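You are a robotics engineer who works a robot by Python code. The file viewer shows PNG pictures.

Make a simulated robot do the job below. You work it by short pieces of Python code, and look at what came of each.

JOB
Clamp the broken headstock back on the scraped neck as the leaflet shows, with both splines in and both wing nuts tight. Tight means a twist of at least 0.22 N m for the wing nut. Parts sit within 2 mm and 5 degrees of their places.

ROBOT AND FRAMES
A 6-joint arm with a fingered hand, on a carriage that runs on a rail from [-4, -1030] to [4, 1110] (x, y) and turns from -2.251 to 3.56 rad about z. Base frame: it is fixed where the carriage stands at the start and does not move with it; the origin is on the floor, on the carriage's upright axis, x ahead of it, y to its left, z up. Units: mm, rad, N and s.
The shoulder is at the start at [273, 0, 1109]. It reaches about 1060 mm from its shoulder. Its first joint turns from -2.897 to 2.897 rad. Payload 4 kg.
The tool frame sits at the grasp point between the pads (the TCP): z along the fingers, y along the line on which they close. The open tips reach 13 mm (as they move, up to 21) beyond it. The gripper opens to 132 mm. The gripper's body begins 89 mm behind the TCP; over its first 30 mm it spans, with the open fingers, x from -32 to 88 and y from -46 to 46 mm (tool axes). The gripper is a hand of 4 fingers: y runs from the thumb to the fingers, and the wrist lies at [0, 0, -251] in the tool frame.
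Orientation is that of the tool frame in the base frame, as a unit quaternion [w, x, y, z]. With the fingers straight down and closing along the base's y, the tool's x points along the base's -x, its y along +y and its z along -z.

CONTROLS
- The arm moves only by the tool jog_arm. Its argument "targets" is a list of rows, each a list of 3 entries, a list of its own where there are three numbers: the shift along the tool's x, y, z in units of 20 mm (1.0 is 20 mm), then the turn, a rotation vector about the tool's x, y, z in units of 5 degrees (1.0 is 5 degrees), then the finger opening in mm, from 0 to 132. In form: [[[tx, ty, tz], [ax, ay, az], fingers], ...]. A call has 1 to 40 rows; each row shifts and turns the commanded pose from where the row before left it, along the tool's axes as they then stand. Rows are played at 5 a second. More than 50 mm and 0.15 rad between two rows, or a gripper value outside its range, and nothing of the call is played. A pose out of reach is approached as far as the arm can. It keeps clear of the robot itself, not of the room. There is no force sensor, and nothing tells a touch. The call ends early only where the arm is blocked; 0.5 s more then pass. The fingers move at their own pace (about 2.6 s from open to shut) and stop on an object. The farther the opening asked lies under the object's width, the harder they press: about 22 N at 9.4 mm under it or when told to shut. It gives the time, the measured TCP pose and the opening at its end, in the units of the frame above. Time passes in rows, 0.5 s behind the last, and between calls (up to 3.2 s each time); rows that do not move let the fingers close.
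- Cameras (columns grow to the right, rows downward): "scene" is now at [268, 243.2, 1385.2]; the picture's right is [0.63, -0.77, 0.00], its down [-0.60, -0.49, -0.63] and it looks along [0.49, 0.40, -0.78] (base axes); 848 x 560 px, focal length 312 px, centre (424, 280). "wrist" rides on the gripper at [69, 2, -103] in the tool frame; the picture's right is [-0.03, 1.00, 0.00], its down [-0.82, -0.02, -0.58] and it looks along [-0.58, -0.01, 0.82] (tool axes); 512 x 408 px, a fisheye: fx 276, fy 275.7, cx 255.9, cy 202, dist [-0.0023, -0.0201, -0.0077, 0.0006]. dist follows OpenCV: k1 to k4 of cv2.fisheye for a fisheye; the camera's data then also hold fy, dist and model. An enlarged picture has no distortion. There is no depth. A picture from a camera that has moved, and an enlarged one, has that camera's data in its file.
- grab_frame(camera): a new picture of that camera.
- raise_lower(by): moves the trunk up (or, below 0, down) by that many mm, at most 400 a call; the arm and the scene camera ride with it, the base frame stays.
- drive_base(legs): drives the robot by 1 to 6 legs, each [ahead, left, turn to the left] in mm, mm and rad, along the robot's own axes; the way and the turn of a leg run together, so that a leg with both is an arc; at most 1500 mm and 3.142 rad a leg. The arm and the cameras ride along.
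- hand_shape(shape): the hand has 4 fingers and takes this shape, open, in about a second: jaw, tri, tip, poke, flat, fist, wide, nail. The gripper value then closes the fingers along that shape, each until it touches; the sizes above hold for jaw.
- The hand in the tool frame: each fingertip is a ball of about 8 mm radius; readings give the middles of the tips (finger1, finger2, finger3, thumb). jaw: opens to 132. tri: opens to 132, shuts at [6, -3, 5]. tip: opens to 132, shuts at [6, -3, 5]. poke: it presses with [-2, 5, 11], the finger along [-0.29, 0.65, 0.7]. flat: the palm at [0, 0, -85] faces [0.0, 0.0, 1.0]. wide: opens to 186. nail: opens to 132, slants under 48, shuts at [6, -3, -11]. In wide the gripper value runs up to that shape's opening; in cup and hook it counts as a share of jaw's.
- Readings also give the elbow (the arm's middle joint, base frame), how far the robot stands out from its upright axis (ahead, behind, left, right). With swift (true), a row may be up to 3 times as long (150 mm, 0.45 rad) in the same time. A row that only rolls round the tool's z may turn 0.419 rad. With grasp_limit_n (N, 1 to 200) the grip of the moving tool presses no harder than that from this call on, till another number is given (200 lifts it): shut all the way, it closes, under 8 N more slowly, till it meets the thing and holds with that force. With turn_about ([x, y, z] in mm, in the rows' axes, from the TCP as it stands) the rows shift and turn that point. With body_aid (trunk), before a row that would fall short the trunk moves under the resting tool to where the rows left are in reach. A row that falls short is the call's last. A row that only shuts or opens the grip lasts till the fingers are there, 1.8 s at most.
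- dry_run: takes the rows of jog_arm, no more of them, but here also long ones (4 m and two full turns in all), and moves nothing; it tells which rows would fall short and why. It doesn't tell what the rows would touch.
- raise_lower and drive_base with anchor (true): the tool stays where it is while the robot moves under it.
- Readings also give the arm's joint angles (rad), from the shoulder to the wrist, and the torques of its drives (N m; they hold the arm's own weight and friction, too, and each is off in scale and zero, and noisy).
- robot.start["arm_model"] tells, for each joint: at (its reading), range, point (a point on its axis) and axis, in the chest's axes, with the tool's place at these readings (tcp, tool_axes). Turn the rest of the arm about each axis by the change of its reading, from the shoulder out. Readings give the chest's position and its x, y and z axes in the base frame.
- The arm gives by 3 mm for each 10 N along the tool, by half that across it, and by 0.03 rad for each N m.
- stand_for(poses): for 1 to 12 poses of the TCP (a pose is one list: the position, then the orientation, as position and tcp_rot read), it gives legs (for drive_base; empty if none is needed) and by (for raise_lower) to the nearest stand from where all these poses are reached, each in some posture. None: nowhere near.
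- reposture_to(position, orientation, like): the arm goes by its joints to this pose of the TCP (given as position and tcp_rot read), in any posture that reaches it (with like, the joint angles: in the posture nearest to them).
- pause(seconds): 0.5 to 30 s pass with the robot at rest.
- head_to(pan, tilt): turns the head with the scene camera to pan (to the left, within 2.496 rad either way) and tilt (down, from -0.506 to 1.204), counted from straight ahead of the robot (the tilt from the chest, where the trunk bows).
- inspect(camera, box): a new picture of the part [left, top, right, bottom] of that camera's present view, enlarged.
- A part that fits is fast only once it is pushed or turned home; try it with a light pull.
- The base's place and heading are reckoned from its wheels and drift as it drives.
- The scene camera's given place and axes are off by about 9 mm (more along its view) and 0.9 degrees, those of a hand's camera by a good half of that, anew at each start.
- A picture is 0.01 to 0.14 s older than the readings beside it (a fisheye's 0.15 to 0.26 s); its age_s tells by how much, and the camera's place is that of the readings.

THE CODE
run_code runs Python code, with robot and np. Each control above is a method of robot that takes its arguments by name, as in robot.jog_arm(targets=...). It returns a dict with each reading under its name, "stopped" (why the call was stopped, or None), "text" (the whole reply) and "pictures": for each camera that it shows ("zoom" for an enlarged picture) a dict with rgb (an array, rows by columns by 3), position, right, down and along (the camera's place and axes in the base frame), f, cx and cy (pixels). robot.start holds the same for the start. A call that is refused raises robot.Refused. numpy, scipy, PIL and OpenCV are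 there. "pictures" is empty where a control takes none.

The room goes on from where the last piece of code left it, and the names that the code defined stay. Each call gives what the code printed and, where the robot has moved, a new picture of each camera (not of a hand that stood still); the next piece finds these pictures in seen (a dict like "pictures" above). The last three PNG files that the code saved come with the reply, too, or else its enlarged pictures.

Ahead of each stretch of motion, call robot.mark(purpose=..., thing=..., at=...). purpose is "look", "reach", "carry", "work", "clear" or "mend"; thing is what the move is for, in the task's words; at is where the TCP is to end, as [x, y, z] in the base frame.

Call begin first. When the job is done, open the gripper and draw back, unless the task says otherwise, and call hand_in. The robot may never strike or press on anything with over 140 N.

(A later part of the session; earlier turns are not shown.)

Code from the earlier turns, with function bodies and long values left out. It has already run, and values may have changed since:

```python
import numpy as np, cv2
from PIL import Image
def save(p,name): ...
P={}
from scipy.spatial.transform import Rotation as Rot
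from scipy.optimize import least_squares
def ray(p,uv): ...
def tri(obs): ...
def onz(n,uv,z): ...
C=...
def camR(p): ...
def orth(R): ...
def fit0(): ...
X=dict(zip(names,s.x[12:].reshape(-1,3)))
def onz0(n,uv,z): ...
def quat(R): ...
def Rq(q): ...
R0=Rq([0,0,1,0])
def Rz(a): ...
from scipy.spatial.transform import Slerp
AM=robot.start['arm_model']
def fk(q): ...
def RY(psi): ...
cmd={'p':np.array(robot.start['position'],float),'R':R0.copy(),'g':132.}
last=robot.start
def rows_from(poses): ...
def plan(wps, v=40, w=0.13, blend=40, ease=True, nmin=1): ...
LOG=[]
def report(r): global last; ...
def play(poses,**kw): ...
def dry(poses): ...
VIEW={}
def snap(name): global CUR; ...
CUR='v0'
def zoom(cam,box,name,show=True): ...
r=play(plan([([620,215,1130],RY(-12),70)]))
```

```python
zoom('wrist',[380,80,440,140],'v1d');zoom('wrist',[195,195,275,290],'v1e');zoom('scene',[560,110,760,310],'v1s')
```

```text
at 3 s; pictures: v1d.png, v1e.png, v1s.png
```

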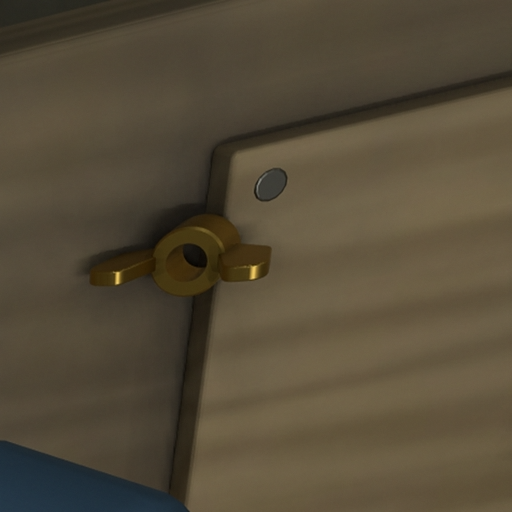

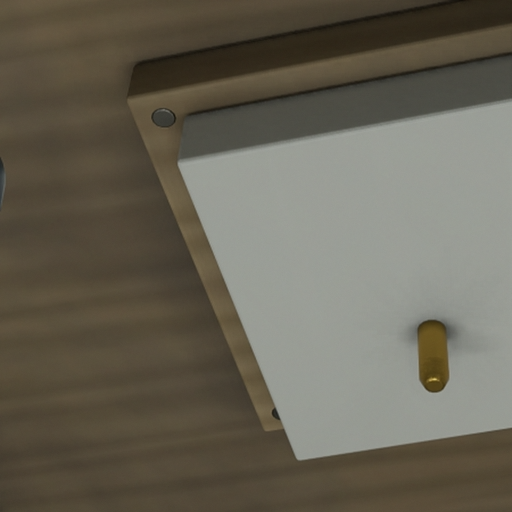

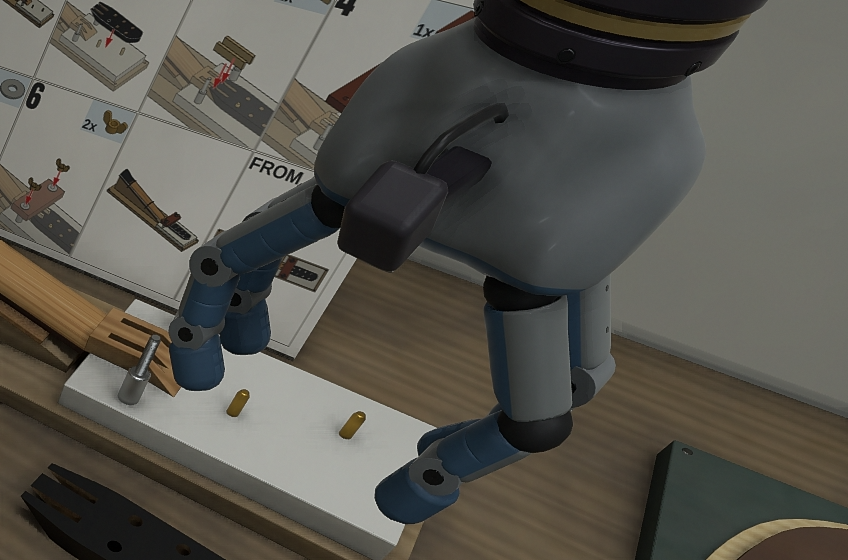

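```python
OBS=[]
for k,v in C.items():
    for n,uv in v: OBS.append((k,n,uv))
def add(n,**kw):
    for k,uv in kw.items():
        for o in [o for o in OBS if o[0]==k and o[1]==n]: OBS.remove(o)
        OBS.append((k,n,uv))
OBS=[o for o in OBS if not (o[0] in('p1','p2')) and o[0] not in ('sc3','sc4')]
add('v0_studs',sF=(252,234),sB=(247,446),p1=(39,226),n1=(162,150),n2=(162,261),c2=(361,330),lf=(17,366))
add('v0_pins',p1=(362,246),p2=(152,312),n1=(485,169),n2=(487,281),c3=(22,362),lf=(341,388))
add('v0s_pins',p1=(195,182),p2=(696,277))
add('v1a',wA=(254.5,236),wB=(194.5,325),h3=(355,200),h4=(370,325))
add('v1b',h1=(135,251.5),h2=(141,375))
add('v1c',p1=(348,208),p2=(149,304),n2=(465,230),c3=(34,368),lf=(321,350))
add('v1d',sc1=(271,184))
add('v1e',p2=(434,385),c3=(299,460),c4=(179,162),js=(163,117))
add('w1',js=(32,262),c4=(36,281))
ZG=[['h1','h2','h3','h4'],['wA','wB'],['sF','sB'],['p1','p2'],['n1','n2','c1','c2','c3','c4'],['sc1','sc2'],['pg1','pg2']]
EXTRA=[lambda X:[(X['wA'][2]-X['h1'][2]-2)/0.5],lambda X:list((X['c1'][:2]-X['c1b'][:2])/0.5)]
CAL={'w':np.zeros(6),'s':np.zeros(6)};VD={};ST={0:np.zeros(3)};VST={}
def campose(p,cal=None,vd=None,st=None):
    cal=cal or CAL;vd=VD if vd is None else vd;st=st or ST
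    c=cal['w' if p['cam']=='wrist' else 's'];R=orth(camR(p));o=np.array(p['position'],float)
    o=o+R@c[:3];R=R@Rot.from_rotvec(c[3:]).as_matrix()
    v=p['view']
    if p['cam']=='wrist' and v in vd:
        D=Rot.from_rotvec(vd[v][3:]).as_matrix();t=VIEW[v]['p'];o=t+vd[v][:3]+D@(o-t);R=D@R
    k=VST.get(v,0)
    if k:
        D=Rot.from_rotvec([0,0,st[k][2]]).as_matrix();c0=STC[k];o=c0+D@(o-c0)+np.r_[st[k][:2],0];R=D@R
    return o,R
STC={}
def proj(p,Xs,pose=None):
    o,R=pose or campose(p);q=(np.atleast_2d(Xs)-o)@R
    if p.get('model')=='fisheye':
        r=np.hypot(q[:,0],q[:,1]);th=np.arctan2(r,q[:,2]);k=p['dist'];td=th*(1+k[0]*th**2+k[1]*th**4+k[2]*th**6+k[3]*th**8)
        return np.c_[p['f']*td*q[:,0]/r+p['cx'],p['fy']*td*q[:,1]/r+p['cy']]
    return np.c_[p['f']*q[:,0]/q[:,2]+p['cx'],p['f']*q[:,1]/q[:,2]+p['cy']]
def ray(p,uv):
    o,R=campose(p);d=R@np.array([(uv[0]-p['cx'])/p['f'],(uv[1]-p['cy'])/p['f'],1]);return o,d/np.linalg.norm(d)
def BA(verbose=True,sp=0.3,sr=0.0012):
    global X
    from collections import Counter
    cnt={}
    for k,n,uv in OBS: cnt.setdefault(k,set()).add((P[n]['view'],P[n]['cam']))
    nm=[k for k in cnt if len(cnt[k])>1];ob=[o for o in OBS if o[0] in nm]
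    views=sorted({P[o[1]]['view'] for o in ob if P[o[1]]['cam']=='wrist'});sts=[k for k in ST if k]
    pics=sorted({o[1] for o in ob});byp={n:[o for o in ob if o[1]==n] for n in pics}
    X0=np.array([X[k] if k in X else tri([(n,uv) for kk,n,uv in ob if kk==k])[0] for k in nm])
    def unpack(x):
        cal={'w':x[:6],'s':x[6:12]};i=12;vd={v:x[i+6*j:i+6*j+6] for j,v in enumerate(views)};i+=6*len(views)
        st={0:np.zeros(3)};st.update({k:x[i+3*j:i+3*j+3] for j,k in enumerate(sts)});i+=3*len(sts)
        return cal,vd,st,dict(zip(nm,x[i:].reshape(-1,3)))
    def res(x,det=False):
        cal,vd,st,Xx=unpack(x);r=[];D=[]
        for n in pics:
            e=proj(P[n],np.array([Xx[o[0]] for o in byp[n]]),campose(P[n],cal,vd,st))-np.array([o[2] for o in byp[n]])
            r+=list(e.ravel()/1.3)
            if det: D+=[(o[0],n,ee) for o,ee in zip(byp[n],e)]
        r+=list(cal['w'][:3]/[3,3,4])+list(cal['w'][3:]/0.006)+list(cal['s'][:3]/[5,5,10])+list(cal['s'][3:]/0.011)
        for v in views: r+=list(vd[v][:3]/sp)+list(vd[v][3:]/sr)
        for k in sts: r+=list(st[k]/[5,10,0.01])
        for g in ZG:
            g=[a for a in g if a in Xx]
            for a in g[1:]: r.append((Xx[a][2]-Xx[g[0]][2])/0.2)
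        for f in EXTRA: r+=f(Xx)
        return D if det else np.array(r)
    x=np.r_[CAL['w'],CAL['s'],np.concatenate([VD.get(v,np.zeros(6)) for v in views]),np.concatenate([ST[k] for k in sts]) if sts else [],X0.ravel()]
    s=least_squares(res,x,loss='soft_l1',x_scale='jac');cal,vd,st,Xx=unpack(s.x)
    CAL.update(cal);VD.update(vd);ST.update(st);X.update(Xx)
    cov=np.linalg.pinv(s.jac.T@s.jac);sd=np.sqrt(np.diag(cov));SD=unpack(sd)
    print('cost',round(s.cost,1),'n',len(s.fun),'wrist',cal['w'][:3],np.degrees(cal['w'][3:]),'+-',SD[0]['w'][:3],np.degrees(SD[0]['w'][3:]),'\nscene',cal['s'][:3],np.degrees(cal['s'][3:]))
    if verbose:
        for v in views: print(' ',v,vd[v][:3],np.degrees(vd[v][3:]))
        for k in nm: print(' ',k,Xx[k],SD[3][k])
    for k in sts: print(' st',k,st[k][:2],np.degrees(st[k][2]))
    print('big:',[(k,n,np.round(e,1).tolist()) for k,n,e in res(s.x,True) if np.linalg.norm(e)>3])
BA()
```

```text
cost 20.3 n 186 wrist [-1.03 -1.87  0.87] [-0.17 -0.19 -0.13] +- [2.85 3.24 3.88] [0.21 0.23 0.32] 
scene [  0.12  -4.06 -16.45] [0.63 0.9  0.07]
  v0 [ 0.03 -0.04  0.04] [-0.   -0.06 -0.16]
  v1 [-0.03  0.04 -0.05] [0.   0.05 0.17]
  wA [691.59 202.5  906.14] [3.74 3.09 4.37]
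  wB [709.51 184.62 906.15] [3.77 3.09 4.37]
  h1 [692.11 261.65 904.07] [3.86 3.17 4.36]
  h2 [722.51 259.45 904.07] [3.94 3.21 4.37]
  h3 [689.47 225.46 904.09] [3.78 3.11 4.37]
  h4 [719.75 223.03 904.08] [3.86 3.15 4.37]
  sF [807.1  311.55 988.82] [5.22 3.37 5.1 ]
  sB [909.51 311.18 988.81] [5.93 3.61 5.1 ]
  n1 [832.86 284.15 926.49] [4.67 3.42 4.93]
  n2 [887.79 283.79 926.49] [4.92 3.54 4.93]
  sc1 [660.91 421.61 895.95] [4.31 3.44 4.4 ]
  sc2 [754.27 421.43 895.95] [4.63 3.55 4.4 ]
  pg1 [721.73 495.42 921.51] [8.58 5.48 8.9 ]
  pg2 [721.74 548.67 921.51] [8.67 6.23 8.9 ]
  nutL [656.64 826.83 913.23] [10.11 13.89 12.04]
  c1 [792.4  356.08 926.49] [4.71 3.49 4.93]
  c2 [926.37 355.77 926.48] [5.32 3.77 4.93]
  c1b [792.48 355.64 905.36] [4.73 3.53 5.12]
  tc [622.82 934.04 886.08] [ 9.12 15.34 11.75]
  lf [984.37 224.94 893.59] [7.45 3.76 6.77]
  p1 [840.81 243.21 952.18] [4.77 3.35 4.93]
  p2 [871.3  170.56 952.2 ] [4.86 3.36 4.93]
  c3 [926.97 112.77 926.49] [5.1  3.62 4.93]
  c4 [792.08 114.25 926.49] [4.2  3.34 4.93]
  js [785.64 109.87 912.85] [ 8.81  4.97 11.4 ]
big: []
at 3 s; pictures: none, as the robot has not moved
```

```python
r=play(plan([([705,189,985],RY(-45),36)],v=30,w=0.1,nmin=7));print(r['fingertips'])
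snap('v2')
zoom('scene',[540,215,700,345],'v2s')
```

```text
t 5.3 stop None pos [706.2 188.5 984.5] err [ 1.2 -0.5 -0.5] roterr(deg) [-0.21  0.09  0.08] grip 36.7
  q [-0.41, 0.372, 0.0, 2.039, -0.002, 0.737, -0.375] tau [-0.52, -19.26, -0.08, -6.86, -0.12, -0.04, -0.03] chest [271.6, 0.1, 1109.4]
[[17.7, 24.8, -11.2], [-18.2, 24.8, -11.1], [-18.6, -24.1, -11.1], [17.5, -26.6, -10.9]]
at 5 s; pictures: scene, wrist, v2s.png
```

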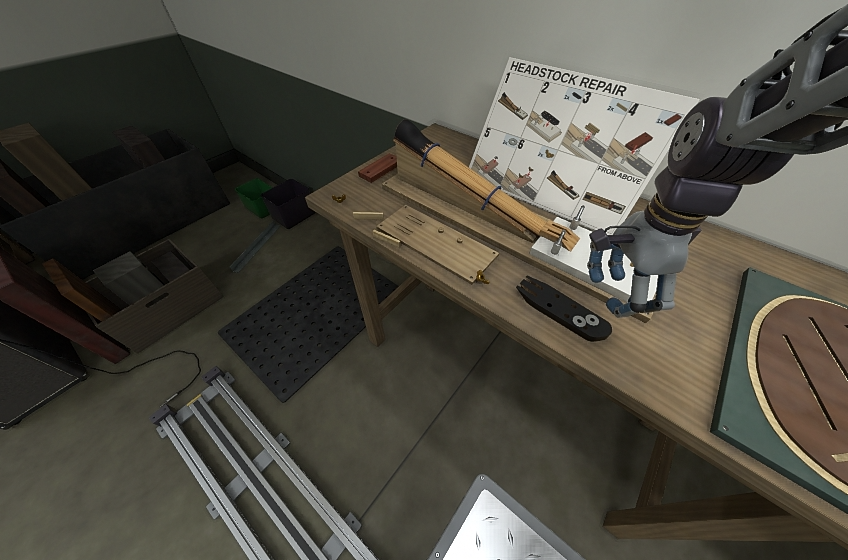

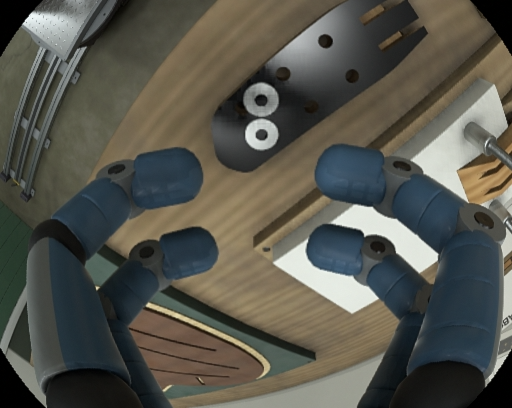

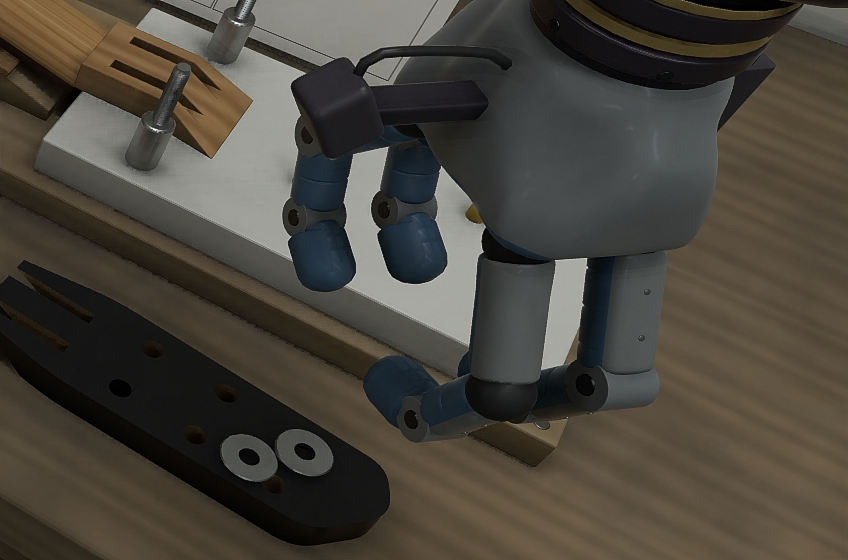

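```python
zoom('wrist',[220,65,310,155],'v2a');zoom('wrist',[290,10,380,100],'v2b');zoom('wrist',[120,120,400,300],'v2c')
```

```text
at 5 s; pictures: v2a.png, v2b.png, v2c.png
```

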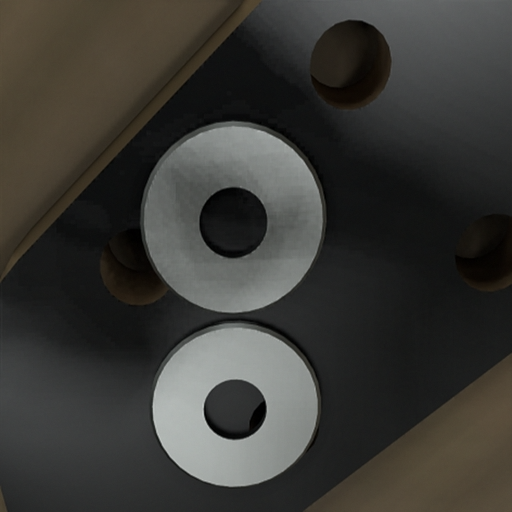

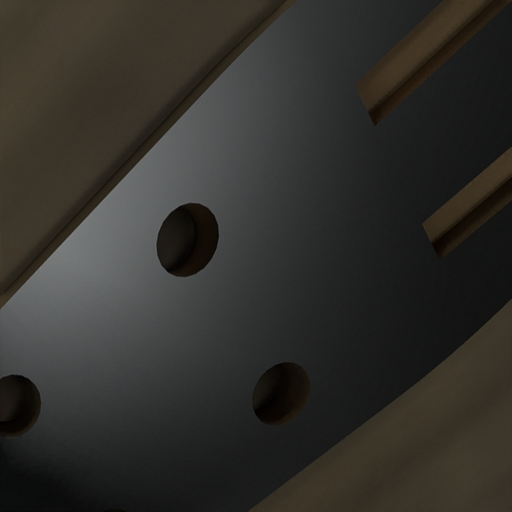

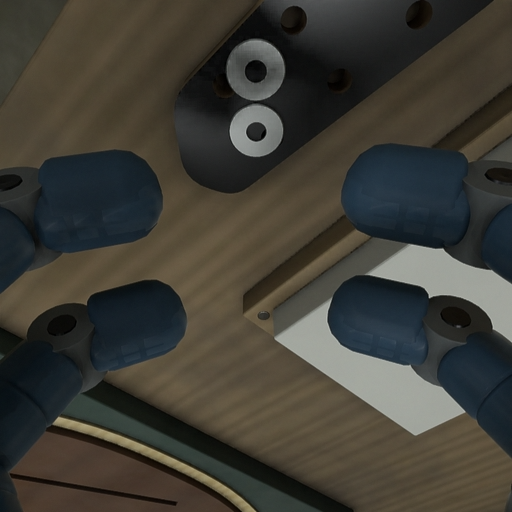

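```python
zoom('wrist',[245,225,365,325],'v2d');zoom('wrist',[440,70,512,200],'v2e');zoom('scene',[575,255,645,330],'v2s2')
```

```text
at 5 s; pictures: v2d.png, v2e.png, v2s2.png
```

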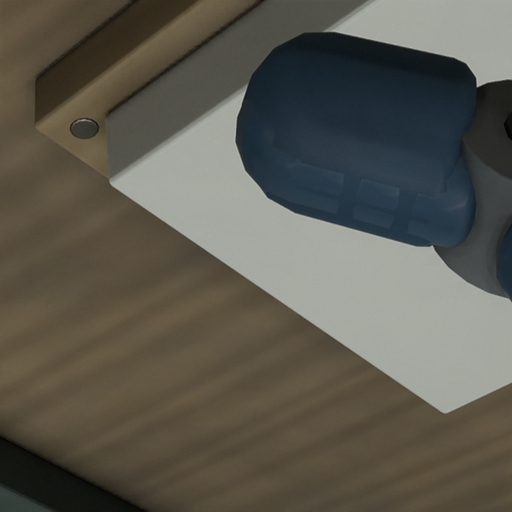

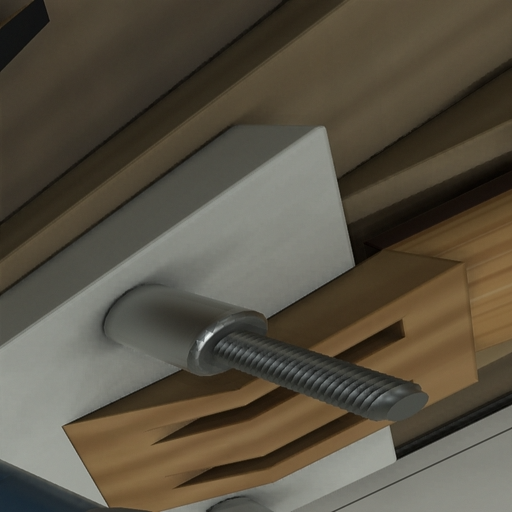

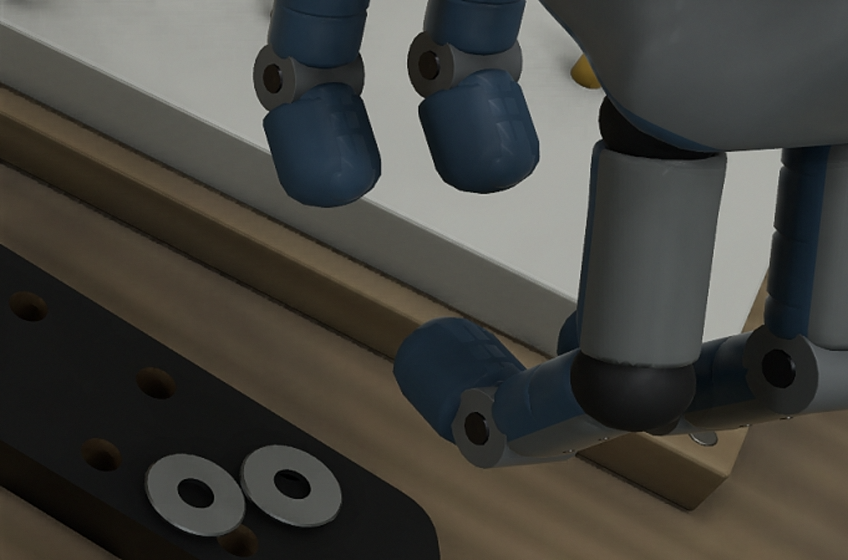

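```python
add('v2a',wA=(233.5,222),wB=(235.5,409.5),h3=(350.5,64))
add('v2b',h1=(187.5,239.5),h2=(281.5,394),s1a=(357,86),s1b=(375,126),s2a=(422,223),s2b=(440,259))
add('v1b',s1a=(269,233),s1b=(270,261),s2a=(269,330),s2b=(270,356))
add('v2d',js=(84,128),c4=(110,181),c3=(446,413))
add('v2e',c1=(325,127),c1b=(233,125),n1=(63,426),c2=(397,459),sF=(407,405))
ZG[0]+=['s1a','s1b','s2a','s2b']
BA()
def overlay(n,pts,name,circ=[],lines=[],gain=1.0,scale=1):
    im=np.clip(P[n]['rgb'].astype(float)*gain,0,255).astype(np.uint8).copy()
    if scale!=1: im=cv2.resize(im,None,fx=scale,fy=scale,interpolation=cv2.INTER_CUBIC)
    S=16
    pp=lambda A:np.round((proj(P[n],A)*scale-0.5)*S).astype(np.int32)
    for A in pts:
        u=pp(A)[0];cv2.circle(im,tuple(int(a) for a in u),2*S,(255,0,0),1,cv2.LINE_AA,4)
    for c in circ:
        ctr,rad=np.array(c[0],float),c[1];nrm=np.array(c[2],float) if len(c)>2 else np.array([0,0,1.]);nrm/=np.linalg.norm(nrm)
        a=np.cross(nrm,[1,0.1,0.05]);a/=np.linalg.norm(a);b=np.cross(nrm,a);t=np.linspace(0,2*np.pi,60)
        cv2.polylines(im,[pp(ctr+rad*(np.outer(np.cos(t),a)+np.outer(np.sin(t),b)))],False,(0,255,0),1,cv2.LINE_AA,4)
    for L in lines: cv2.polylines(im,[pp(np.array(L,float))],False,(255,0,255),1,cv2.LINE_AA,4)
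    Image.fromarray(im).save(name+'.png')
def toolpose(v):
    d=VD.get(v,np.zeros(6));p=VIEW[v]['p']+d[:3];R=Rot.from_rotvec(d[3:]).as_matrix()@VIEW[v]['R'];k=VST.get(v,0)
    if k:
        D=Rot.from_rotvec([0,0,ST[k][2]]).as_matrix();p=STC[k]+D@(p-STC[k])+np.r_[ST[k][:2],0];R=D@R
    return p,R
def tipcirc(n):
    p,R=toolpose(P[n]['view']);o,_=campose(P[n]);T=VIEW[P[n]['view']]['tips']@R.T+p
    return T,[(t,8,t-o) for t in T]
T,cc=tipcirc('v2c');overlay('v2c',T,'o1',cc,scale=2)
T,cc=tipcirc('v2s2');overlay('v2s2',T,'o2',cc)
overlay('v2a',[X['wA'],X['wB']],'o3',[(X['wA'],12),(X['wB'],12),(X['wA'],4.5),(X['wB'],4.5),(X['h3'],5)],scale=2)
```

```text
cost 34.6 n 238 wrist [ 3.39 -0.48  3.53] [-0.17  0.01 -0.  ] +- [2.51 2.57 4.2 ] [0.17 0.21 0.27] 
scene [ -0.01  -7.27 -11.94] [ 0.75  0.71 -0.03]
  v0 [ 0.27 -0.2   0.03] [-0.09 -0.12 -0.05]
  v1 [-0.84  0.78  0.21] [0.04 0.03 0.38]
  v2 [ 0.08 -0.13 -0.32] [ 0.03  0.   -0.03]
  wA [693.66 208.88 907.67] [2.33 2.14 4.55]
  wB [711.47 191.1  907.69] [2.37 2.13 4.55]
  h1 [694.02 267.71 905.71] [2.46 2.31 4.55]
  h2 [724.22 265.56 905.7 ] [2.54 2.35 4.56]
  h3 [691.4  231.71 905.72] [2.37 2.2  4.56]
  h4 [721.52 229.37 905.71] [2.48 2.25 4.56]
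  sF [807.16 317.35 991.04] [2.86 2.65 4.64]
  sB [908.72 317.28 991.04] [3.32 2.94 4.64]
  n1 [832.34 290.55 929.38] [3.   2.65 4.68]
  n2 [886.97 290.14 929.38] [3.27 2.8  4.68]
  sc1 [662.8  426.84 897.47] [3.01 2.73 4.82]
  sc2 [755.79 427.01 897.47] [3.34 2.91 4.82]
  pg1 [723.15 500.48 923.13] [7.9  5.1  9.04]
  pg2 [723.11 553.57 923.13] [7.94 5.89 9.04]
  nutL [658.88 832.64 913.65] [ 9.4  13.7  12.14]
  c1 [792.61 361.53 929.34] [2.94 2.71 4.67]
  c2 [925.   361.75 929.36] [3.54 3.12 4.68]
  c1b [792.68 361.16 907.95] [2.96 2.72 4.74]
  tc [625.38 941.05 885.78] [ 8.33 14.98 11.79]
  lf [982.2  232.2  897.23] [6.4  2.99 6.26]
  p1 [840.6  249.71 954.61] [3.52 2.57 4.92]
  p2 [870.78 177.78 954.63] [3.69 2.52 4.92]
  c3 [925.7  121.06 929.41] [3.61 2.6  4.68]
  c4 [792.24 122.   929.41] [2.79 2.28 4.68]
  js [791.16 115.44 909.09] [2.78 2.4  4.87]
  s1a [696.88 296.74 905.7 ] [2.54 2.4  4.56]
  s1b [703.14 296.22 905.71] [2.55 2.41 4.56]
  s2a [719.52 294.98 905.73] [2.59 2.44 4.56]
  s2b [726.08 294.62 905.72] [2.6  2.45 4.56]
big: []
at 5 s; pictures: o1.png, o2.png, o3.png
```

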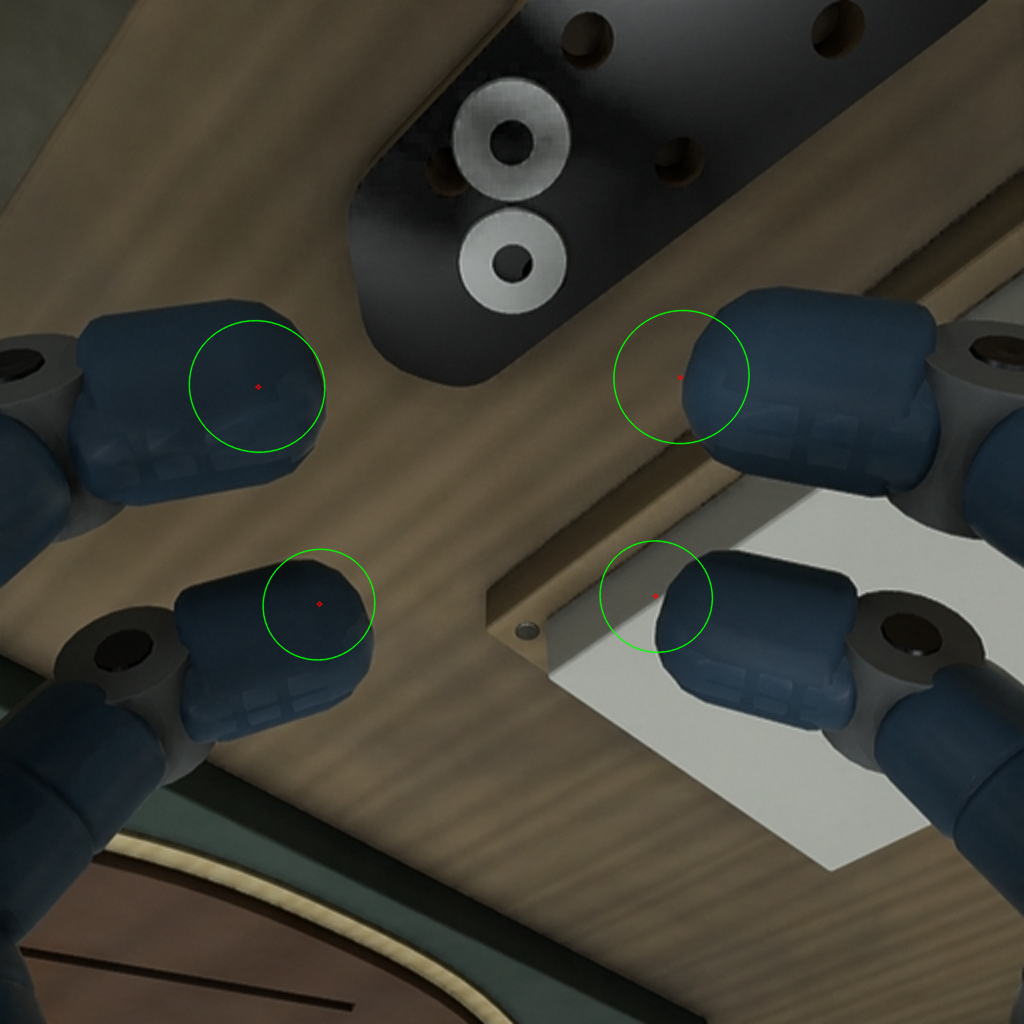

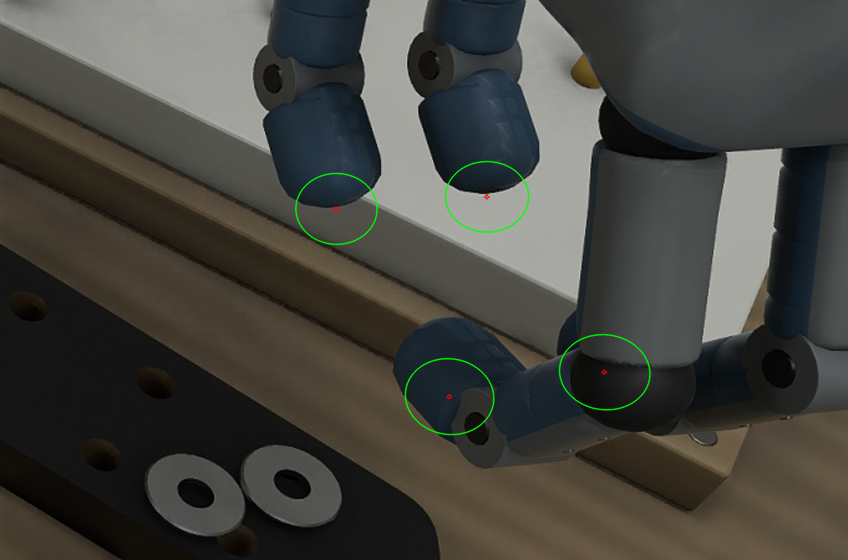

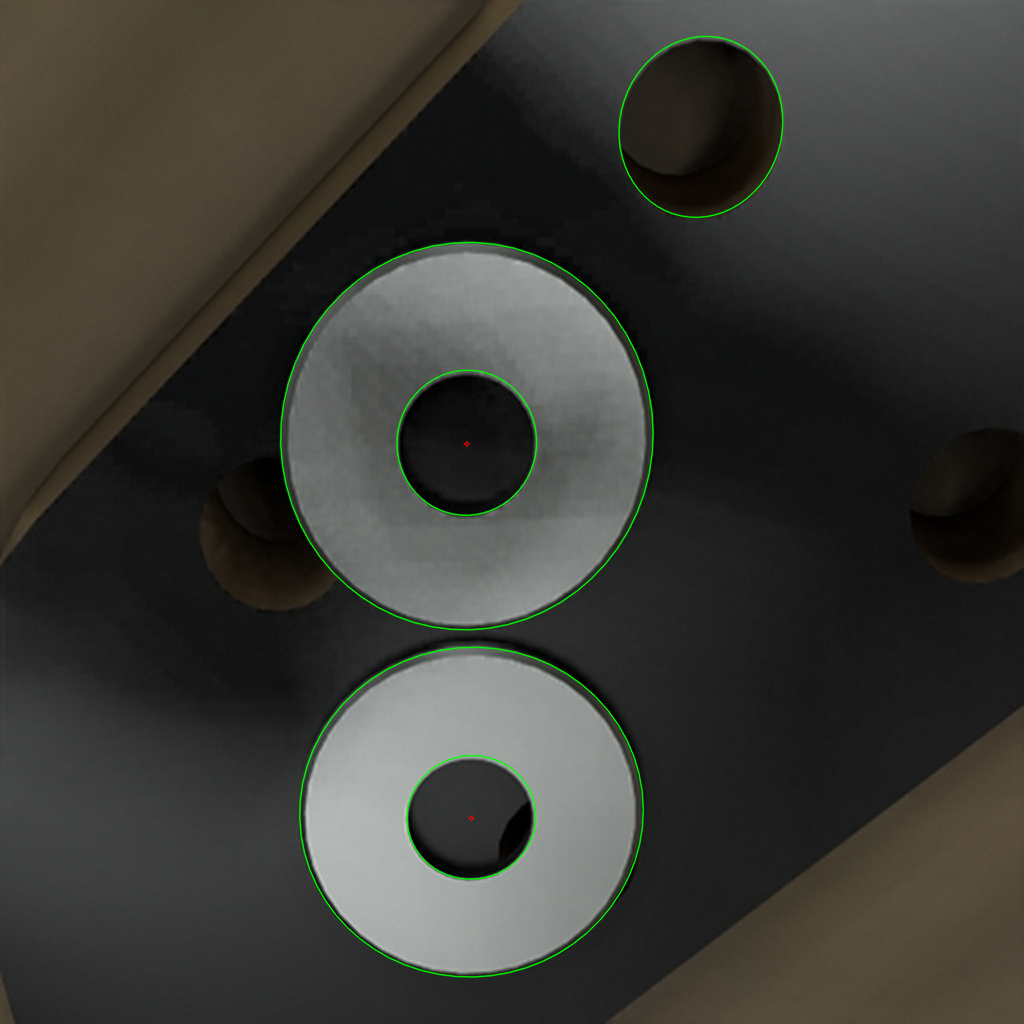

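```python
np.set_printoptions(precision=4)
for v in ['v0','v1','v2']:
    V=VIEW[v];w=V['wrist'];print(v,V['p'],w['position'],V['R'].T@(w['position']-V['p']),w['age_s']);print(V['R'].T@camR(w))
    if 'q' in V:
        t,R=fk(V['q']);print(' fk',t+V['chest']-V['p'],np.degrees(Rot.from_matrix(R@V['R'].T).as_rotvec()))
    print(' scene',V['scene']['position'],V['scene']['along'])
for n in P:
    if P[n]['cam']=='wrist': print(n,P[n]['position'],P[n]['right'],P[n]['along'],P[n]['age_s'])
np.set_printoptions(precision=2)
r=robot.grab_frame(camera='wrist');print(r['text'])
```

```text
v0 [ 446.   282.3 1286. ] [ 376.3  285.3 1391. ] [  69.7    3.  -105. ] 0.194
[[-0.0254 -0.8168 -0.5763]
 [ 0.9997 -0.0207 -0.0146]
 [ 0.     -0.5765  0.8171]]
 scene [ 268.   243.2 1385.2] [ 0.4869  0.3983 -0.7774]
v1 [ 619.3  214.1 1128.8] [ 552.   229.5 1232.8] [  68.8492    1.0905 -104.1204] 0.182
[[-0.0265 -0.8158 -0.5778]
 [ 0.9997 -0.021  -0.0161]
 [ 0.0009 -0.578   0.816 ]]
 fk [-1.206  -0.6581 -0.448 ] [-0.1336 -0.012   0.0341]
 scene [ 268.   243.2 1385.2] [ 0.4869  0.3983 -0.7774]
v2 [706.2 188.5 984.5] [ 656.2  239.  1092. ] [  70.8993    0.0522 -107.6094] 0.179
[[-0.0246 -0.8174 -0.5755]
 [ 0.9998 -0.0199 -0.0145]
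 [ 0.0004 -0.5757  0.8176]]
 fk [-2.8913 -1.0917  0.7898] [-0.0014  0.2095 -0.02  ]
 scene [ 267.9  243.2 1385.3] [ 0.4869  0.3983 -0.7773]
w1 [ 376.3  285.3 1391. ] [0.0254 0.9997 0.    ] [ 0.5763 -0.0146 -0.8171] 0.194
w2 [ 376.3  285.3 1391. ] [0.0254 0.9997 0.    ] [ 0.5763 -0.0146 -0.8171] 0.194
w3 [ 376.3  285.3 1391. ] [0.0254 0.9997 0.    ] [ 0.5763 -0.0146 -0.8171] 0.194
w4 [ 376.3  285.3 1391. ] [0.0254 0.9997 0.    ] [ 0.5763 -0.0146 -0.8171] 0.194
w5 [ 376.3  285.3 1391. ] [0.0254 0.9997 0.    ] [ 0.5763 -0.0146 -0.8171] 0.194
w6 [ 376.3  285.3 1391. ] [0.0254 0.9997 0.    ] [ 0.5763 -0.0146 -0.8171] 0.194
v0_studs [ 376.3  285.3 1391. ] [0.0254 0.9997 0.    ] [ 0.5763 -0.0146 -0.8171] 0.194
v0_pins [ 376.3  285.3 1391. ] [0.0254 0.9997 0.    ] [ 0.5763 -0.0146 -0.8171] 0.194
v1a [ 552.   229.5 1232.8] [0.2367 0.9716 0.0013] [ 0.5632 -0.1361 -0.815 ] 0.182
v1b [ 552.   229.5 1232.8] [0.2367 0.9716 0.0013] [ 0.5632 -0.1361 -0.815 ] 0.182
v1c [ 552.   229.5 1232.8] [0.2367 0.9716 0.0013] [ 0.5632 -0.1361 -0.815 ] 0.182
v1d [ 552.   229.5 1232.8] [0.2367 0.9716 0.0013] [ 0.5632 -0.1361 -0.815 ] 0.182
v1e [ 552.   229.5 1232.8] [0.2367 0.9716 0.0013] [ 0.5632 -0.1361 -0.815 ] 0.182
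v2a [ 656.2  239.  1092. ] [ 0.7234  0.6905 -0.0041] [ 0.396  -0.4197 -0.8167] 0.179
v2b [ 656.2  239.  1092. ] [ 0.7234  0.6905 -0.0041] [ 0.396  -0.4197 -0.8167] 0.179
v2c [ 656.2  239.  1092. ] [ 0.7234  0.6905 -0.0041] [ 0.396  -0.4197 -0.8167] 0.179
v2d [ 656.2  239.  1092. ] [ 0.7234  0.6905 -0.0041] [ 0.396  -0.4197 -0.8167] 0.179
v2e [ 656.2  239.  1092. ] [ 0.7234  0.6905 -0.0041] [ 0.396  -0.4197 -0.8167] 0.179
taken
at 5 s; pictures: none, as the robot has not moved
```

```python
for n in P: P[n].setdefault('pos0',np.array(P[n]['position'],float))
MOUNT=np.array([69,2,-103.])
def setmode(m):
    for n in P:
        P[n].setdefault('pos0',np.array(P[n]['position'],float))
        if P[n]['cam']=='wrist':
            V=VIEW[P[n]['view']];P[n]['position']=P[n]['pos0'] if m=='A' else V['p']+V['R']@MOUNT
for m in 'AB':
    for sp,sr in ((0.3,0.0012),(1.5,0.003)):
        setmode(m);print(m,sp);BA(False,sp,sr)
        for v in VD: print('  ',v,VD[v][:3],np.degrees(VD[v][3:]))
        print('  wB',X['wB'],'washer spacing',np.linalg.norm(X['wA']-X['wB']),'studs',X['sB']-X['sF'])
```

```text
A 0.3
cost 34.6 n 238 wrist [ 3.39 -0.48  3.53] [-0.17  0.01 -0.  ] +- [2.51 2.57 4.2 ] [0.17 0.21 0.27] 
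scene [ -0.01  -7.27 -11.94] [ 0.75  0.71 -0.03]
big: []
   v0 [ 0.27 -0.2   0.03] [-0.09 -0.12 -0.05]
   v1 [-0.84  0.78  0.21] [0.04 0.03 0.38]
   v2 [ 0.08 -0.13 -0.32] [ 0.03  0.   -0.03]
  wB [711.47 191.1  907.69] washer spacing 25.171812228164455 studs [101.56  -0.07  -0.  ]
A 1.5
cost 21.3 n 238 wrist [ 0.03 -0.94  2.2 ] [0.08 0.2  0.01] +- [2.43 2.7  4.06] [0.2  0.25 0.28] 
scene [  2.26  -5.24 -14.5 ] [0.79 0.42 0.11]
big: []
   v0 [ 0.76 -0.47  0.17] [-0.   -0.13 -0.06]
   v1 [-1.11  1.49  0.39] [0.03 0.09 0.37]
   v2 [-0.01 -0.59 -1.12] [ 0.05 -0.   -0.08]
  wB [707.87 190.34 908.2 ] washer spacing 25.05218101433648 studs [100.8    0.04  -0.  ]
B 0.3
cost 27.3 n 238 wrist [0.84 0.17 4.87] [ 0.01  0.09 -0.07] +- [1.65 2.51 4.08] [0.14 0.17 0.25] 
scene [  3.09  -4.69 -11.41] [0.69 0.52 0.04]
big: []
   v0 [ 0.01 -0.02  0.14] [-0.   -0.12 -0.03]
   v1 [-0.02  0.08 -0.4 ] [-0.    0.13  0.36]
   v2 [-0.01 -0.05  0.11] [ 0.02 -0.01 -0.04]
  wB [713.16 188.77 901.71] washer spacing 25.29248227742643 studs [101.61   0.06  -0.  ]
B 1.5
cost 20.2 n 238 wrist [-0.27 -0.38  2.79] [ 0.08  0.23 -0.01] +- [2.38 2.55 4.26] [0.2  0.25 0.28] 
scene [  3.08  -3.87 -13.53] [0.79 0.38 0.1 ]
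big: []
   v0 [0.13 0.13 0.51] [ 0.02 -0.14 -0.05]
   v1 [ 0.09  0.41 -0.9 ] [0.01 0.11 0.36]
   v2 [-0.47 -0.42 -0.02] [ 0.05 -0.   -0.08]
  wB [710.82 189.49 903.34] washer spacing 25.215035283524998 studs [101.42   0.1   -0.  ]
at 5 s; pictures: none, as the robot has not moved
```

```python
setmode('B')
_zoom=zoom
def zoom(cam,box,name,show=True):
    z=_zoom(cam,box,name,show);z['pos0']=np.array(z['position'],float)
    if cam=='wrist': V=VIEW[CUR];z['position']=V['p']+V['R']@MOUNT
    return z
def regfull(v):
    for cam in('wrist','scene'):
        z=dict(VIEW[v][cam]);z['view']=v;z['cam']=cam;z['pos0']=np.array(z['position'],float)
        if cam=='wrist': z['position']=VIEW[v]['p']+VIEW[v]['R']@MOUNT
        P[v+'_'+cam]=z
for v in ('v0','v1','v2'): regfull(v)
BA(False,0.5,0.003)
T,cc=tipcirc('v2c');overlay('v2c',T,'o1',cc,scale=2,gain=1.5)
T,cc=tipcirc('v2s2');overlay('v2s2',T,'o2',cc,gain=1.5)
T,cc=tipcirc('v1_wrist');overlay('v1_wrist',T,'o3',cc,scale=2)
```

```text
cost 21.1 n 238 wrist [-0.07  0.15  4.32] [0.06 0.17 0.01] +- [1.9  2.48 4.27] [0.18 0.22 0.28] 
scene [  3.65  -4.02 -12.11] [0.79 0.46 0.12]
big: []
at 5 s; pictures: o1.png, o2.png, o3.png
```

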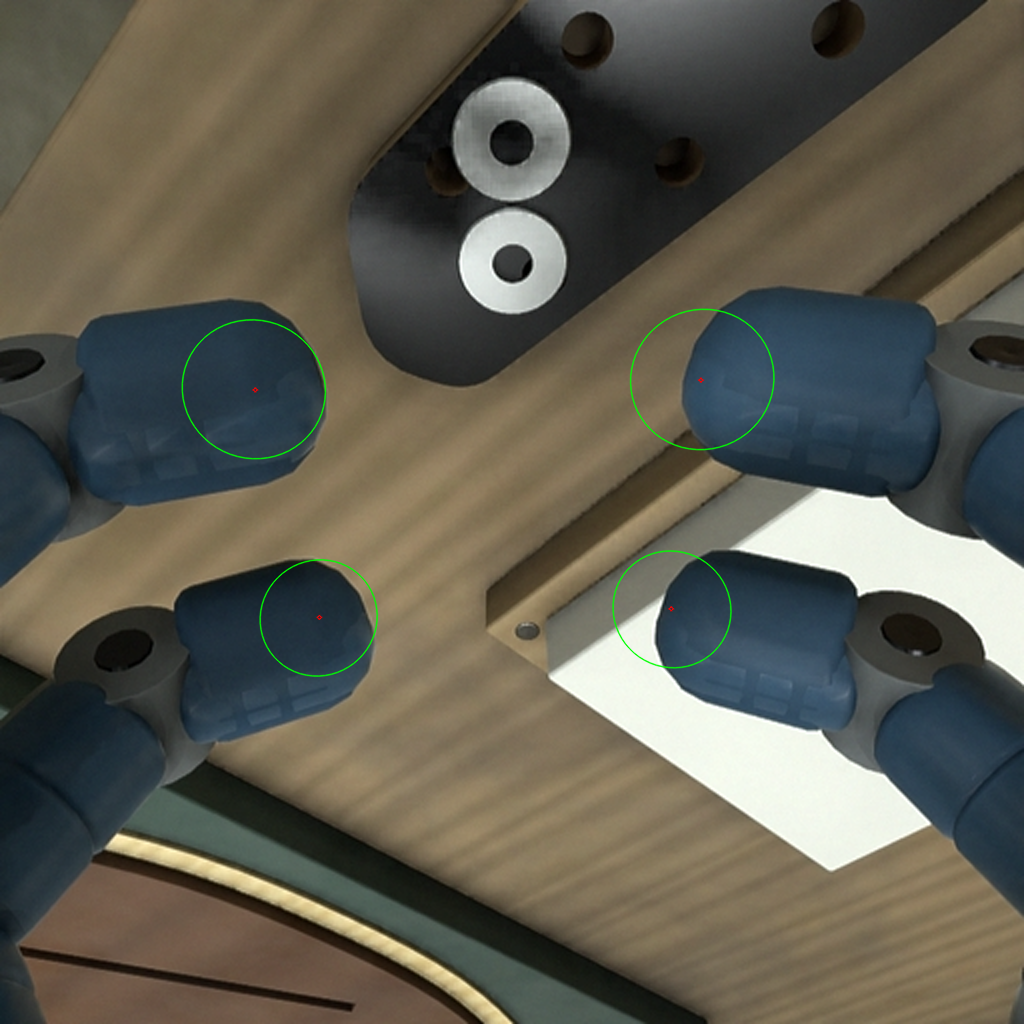

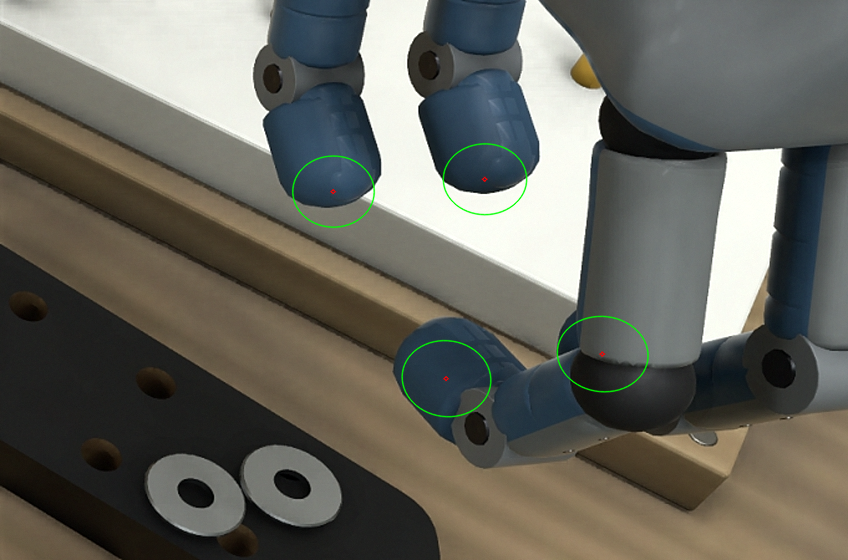

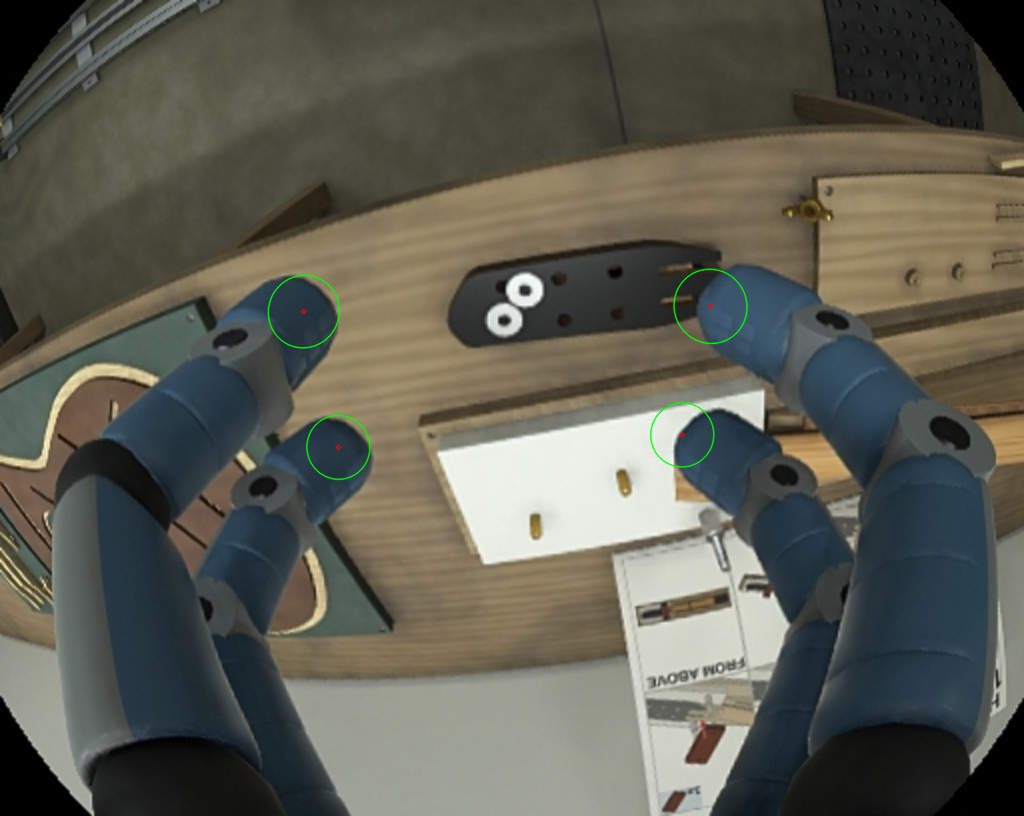

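```python
p,R=toolpose('v2')
for nm,a,b in [('d1',(273,76),(501.5,175)),('d2',(429,65),(456,317)),('dT',(476,428),(6,182)),('t1',(330,160),(387.5,189)),('t2',(487,145),(364,312.5)),('tT',(440,362),(117.5,196))]:
    Y,e=tri([('v2s2',a),('v2c',b)]);print(nm,R.T@(Y-p),np.round(e,2))
print(VIEW['v2']['tips'])
def onplane(n,uv,pt,nrm):
    o,d=ray(P[n],uv);return o+d*((np.array(pt)-o)@nrm)/(d@nrm)
for nm,uv,xx in [('d2',(456,317),-8),('d3',(61.5,325),-8),('t2',(364,312.5),-18),('t3',(151,316),-18),('t1',(387.5,189),18),('tT',(117.5,196),18)]:
    print(nm,R.T@(onplane('v2c',uv,p+R[:,0]*xx,R[:,0])-p))
```

```text
d1 [ 28.5   47.64 -26.82] [0.7 0.7]
d2 [-19.62  56.68 -15.  ] [0.24 0.24]
dT [ 27.37 -46.23 -22.79] [0.14 0.14]
t1 [ 18.6   31.32 -15.01] [1.33 1.33]
t2 [-21.63  33.01 -12.25] [0.91 0.91]
tT [ 21.48 -26.51 -17.52] [0.48 0.48]
[[ 17.7  24.8 -11.2]
 [-18.2  24.8 -11.1]
 [-18.6 -24.1 -11.1]
 [ 17.5 -26.6 -10.9]]
d2 [ -8.    49.26 -26.71]
d3 [ -8.   -43.26 -27.01]
t2 [-18.    31.83 -14.63]
t3 [-18.   -25.84 -14.5 ]
t1 [ 18.    33.11 -11.62]
tT [ 18.   -28.55 -12.21]
at 5 s; pictures: none, as the robot has not moved
```

```python
def rays_cam(p,uv):
    uv=np.atleast_2d(uv).astype(float)
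    if p.get('model')=='fisheye':
        a=(uv[:,0]-p['cx'])/p['f'];b=(uv[:,1]-p['cy'])/p['fy'];td=np.hypot(a,b);th=td.copy();k=p['dist']
        for _ in range(20): th=td/(1+k[0]*th**2+k[1]*th**4+k[2]*th**6+k[3]*th**8)
        return np.c_[np.sin(th)*a/td,np.sin(th)*b/td,np.cos(th)]
    d=np.c_[(uv[:,0]-p['cx'])/p['f'],(uv[:,1]-p['cy'])/p['f'],np.ones(len(uv))];return d/np.linalg.norm(d,axis=1)[:,None]
def ray(p,uv):
    o,R=campose(p);return o,R@rays_cam(p,uv)[0]
def tipfit(n,c,rad,ang,half=95):
    im=P[n]['rgb'].astype(float);b=cv2.GaussianBlur((im[...,2]-im[...,0])/(im.sum(2)+20),(0,0),0.6)
    from scipy.ndimage import map_coordinates
    pts=[]
    for a in np.radians(np.linspace(ang-half,ang+half,40)):
        rr=np.linspace(0.5*rad,1.5*rad,120);u=c[0]+rr*np.cos(a);v=c[1]+rr*np.sin(a);val=map_coordinates(b,[v-0.5,u-0.5],order=1)
        th=(np.median(val[:15])+np.median(val[-15:]))/2;i=np.argmax(val<th);pts.append((u[i],v[i]))
    d=rays_cam(P[n],np.array(pts));x=np.linalg.lstsq(d,np.ones(len(d)),rcond=None)[0]
    s=least_squares(lambda x:(np.arccos(np.clip(d@x/np.linalg.norm(x),-1,1))-np.arccos(1/np.linalg.norm(x)))*300,x,loss='soft_l1',f_scale=0.5);x=s.x
    return x/np.linalg.norm(x),np.arccos(1/np.linalg.norm(x)),pts,np.std(s.fun)
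TF=[('v2c',0,(387,189),46,185),('v2c',1,(364,312),36,190),('v2c',2,(151,316),36,-15),('v2c',3,(117,196),46,-8),
('v1_wrist',0,(371,156),23,205),('v1_wrist',1,(356,223),19,220),('v1_wrist',2,(167,228),19,-40),('v1_wrist',3,(146,161),22,-35),
('v0_wrist',0,(428,158),21,235),('v0_wrist',1,(409,222),18,255),('v0_wrist',2,(113,228),18,-70),('v0_wrist',3,(90,165),21,-55)]
TR=[];ims={}
for n,i,c,rad,ang in TF:
    d,al,pts,e=tipfit(n,c,rad,ang,80);TR.append((n,i,d,al,ang))
    im=ims.setdefault(n,cv2.resize(P[n]['rgb'],None,fx=2,fy=2,interpolation=cv2.INTER_CUBIC))
    for u,v in pts: cv2.circle(im,(int(2*u),int(2*v)),1,(255,0,0),-1)
    Rm=VIEW['v0']['R'].T@orth(camR(VIEW['v0']['wrist']))@Rot.from_rotvec(CAL['w'][3:]).as_matrix()
    dt=Rm@d;print(n,i,'dir',dt.round(3),'dist for r=10',round(10/np.sin(al),1),'fit',round(e,2),VIEW[P[n]['view']]['tips'][i])
for j,n in enumerate(ims): Image.fromarray(ims[n]).save(f'o{j}.png')
```

```text
v2c 0 dir [-0.47  0.3   0.83] dist for r=10 95.2 fit 0.44 [ 17.7  24.8 -11.2]
v2c 1 dir [-0.69  0.25  0.68] dist for r=10 115.9 fit 0.4 [-18.2  24.8 -11.1]
v2c 2 dir [-0.69 -0.24  0.68] dist for r=10 115.9 fit 0.35 [-18.6 -24.1 -11.1]
v2c 3 dir [-0.47 -0.3   0.83] dist for r=10 94.6 fit 0.29 [ 17.5 -26.6 -10.9]
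v1_wrist 0 dir [-0.4   0.4   0.83] dist for r=10 118.3 fit 0.83 [18.1 43.3  3.4]
v1_wrist 1 dir [-0.61  0.35  0.71] dist for r=10 136.4 fit 0.47 [-17.6  42.4   4.4]
v1_wrist 2 dir [-0.62 -0.34  0.71] dist for r=10 130.5 fit 0.35 [-17.9 -43.3   2.6]
v1_wrist 3 dir [-0.4  -0.4   0.82] dist for r=10 117.7 fit 0.3 [ 18.4 -44.7   5.1]
v0_wrist 0 dir [-0.35  0.58  0.73] dist for r=10 128.8 fit 0.42 [18.  74.2  4.9]
v0_wrist 1 dir [-0.56  0.51  0.65] dist for r=10 152.6 fit 0.34 [-17.9  74.1   4.8]
v0_wrist 2 dir [-0.57 -0.5   0.65] dist for r=10 140.2 fit 0.98 [-17.9 -74.3   5.3]
v0_wrist 3 dir [-0.36 -0.57  0.74] dist for r=10 130.9 fit 0.44 [ 17.6 -73.5   5.1]
at 5 s; pictures: o0.png, o1.png, o2.png
```

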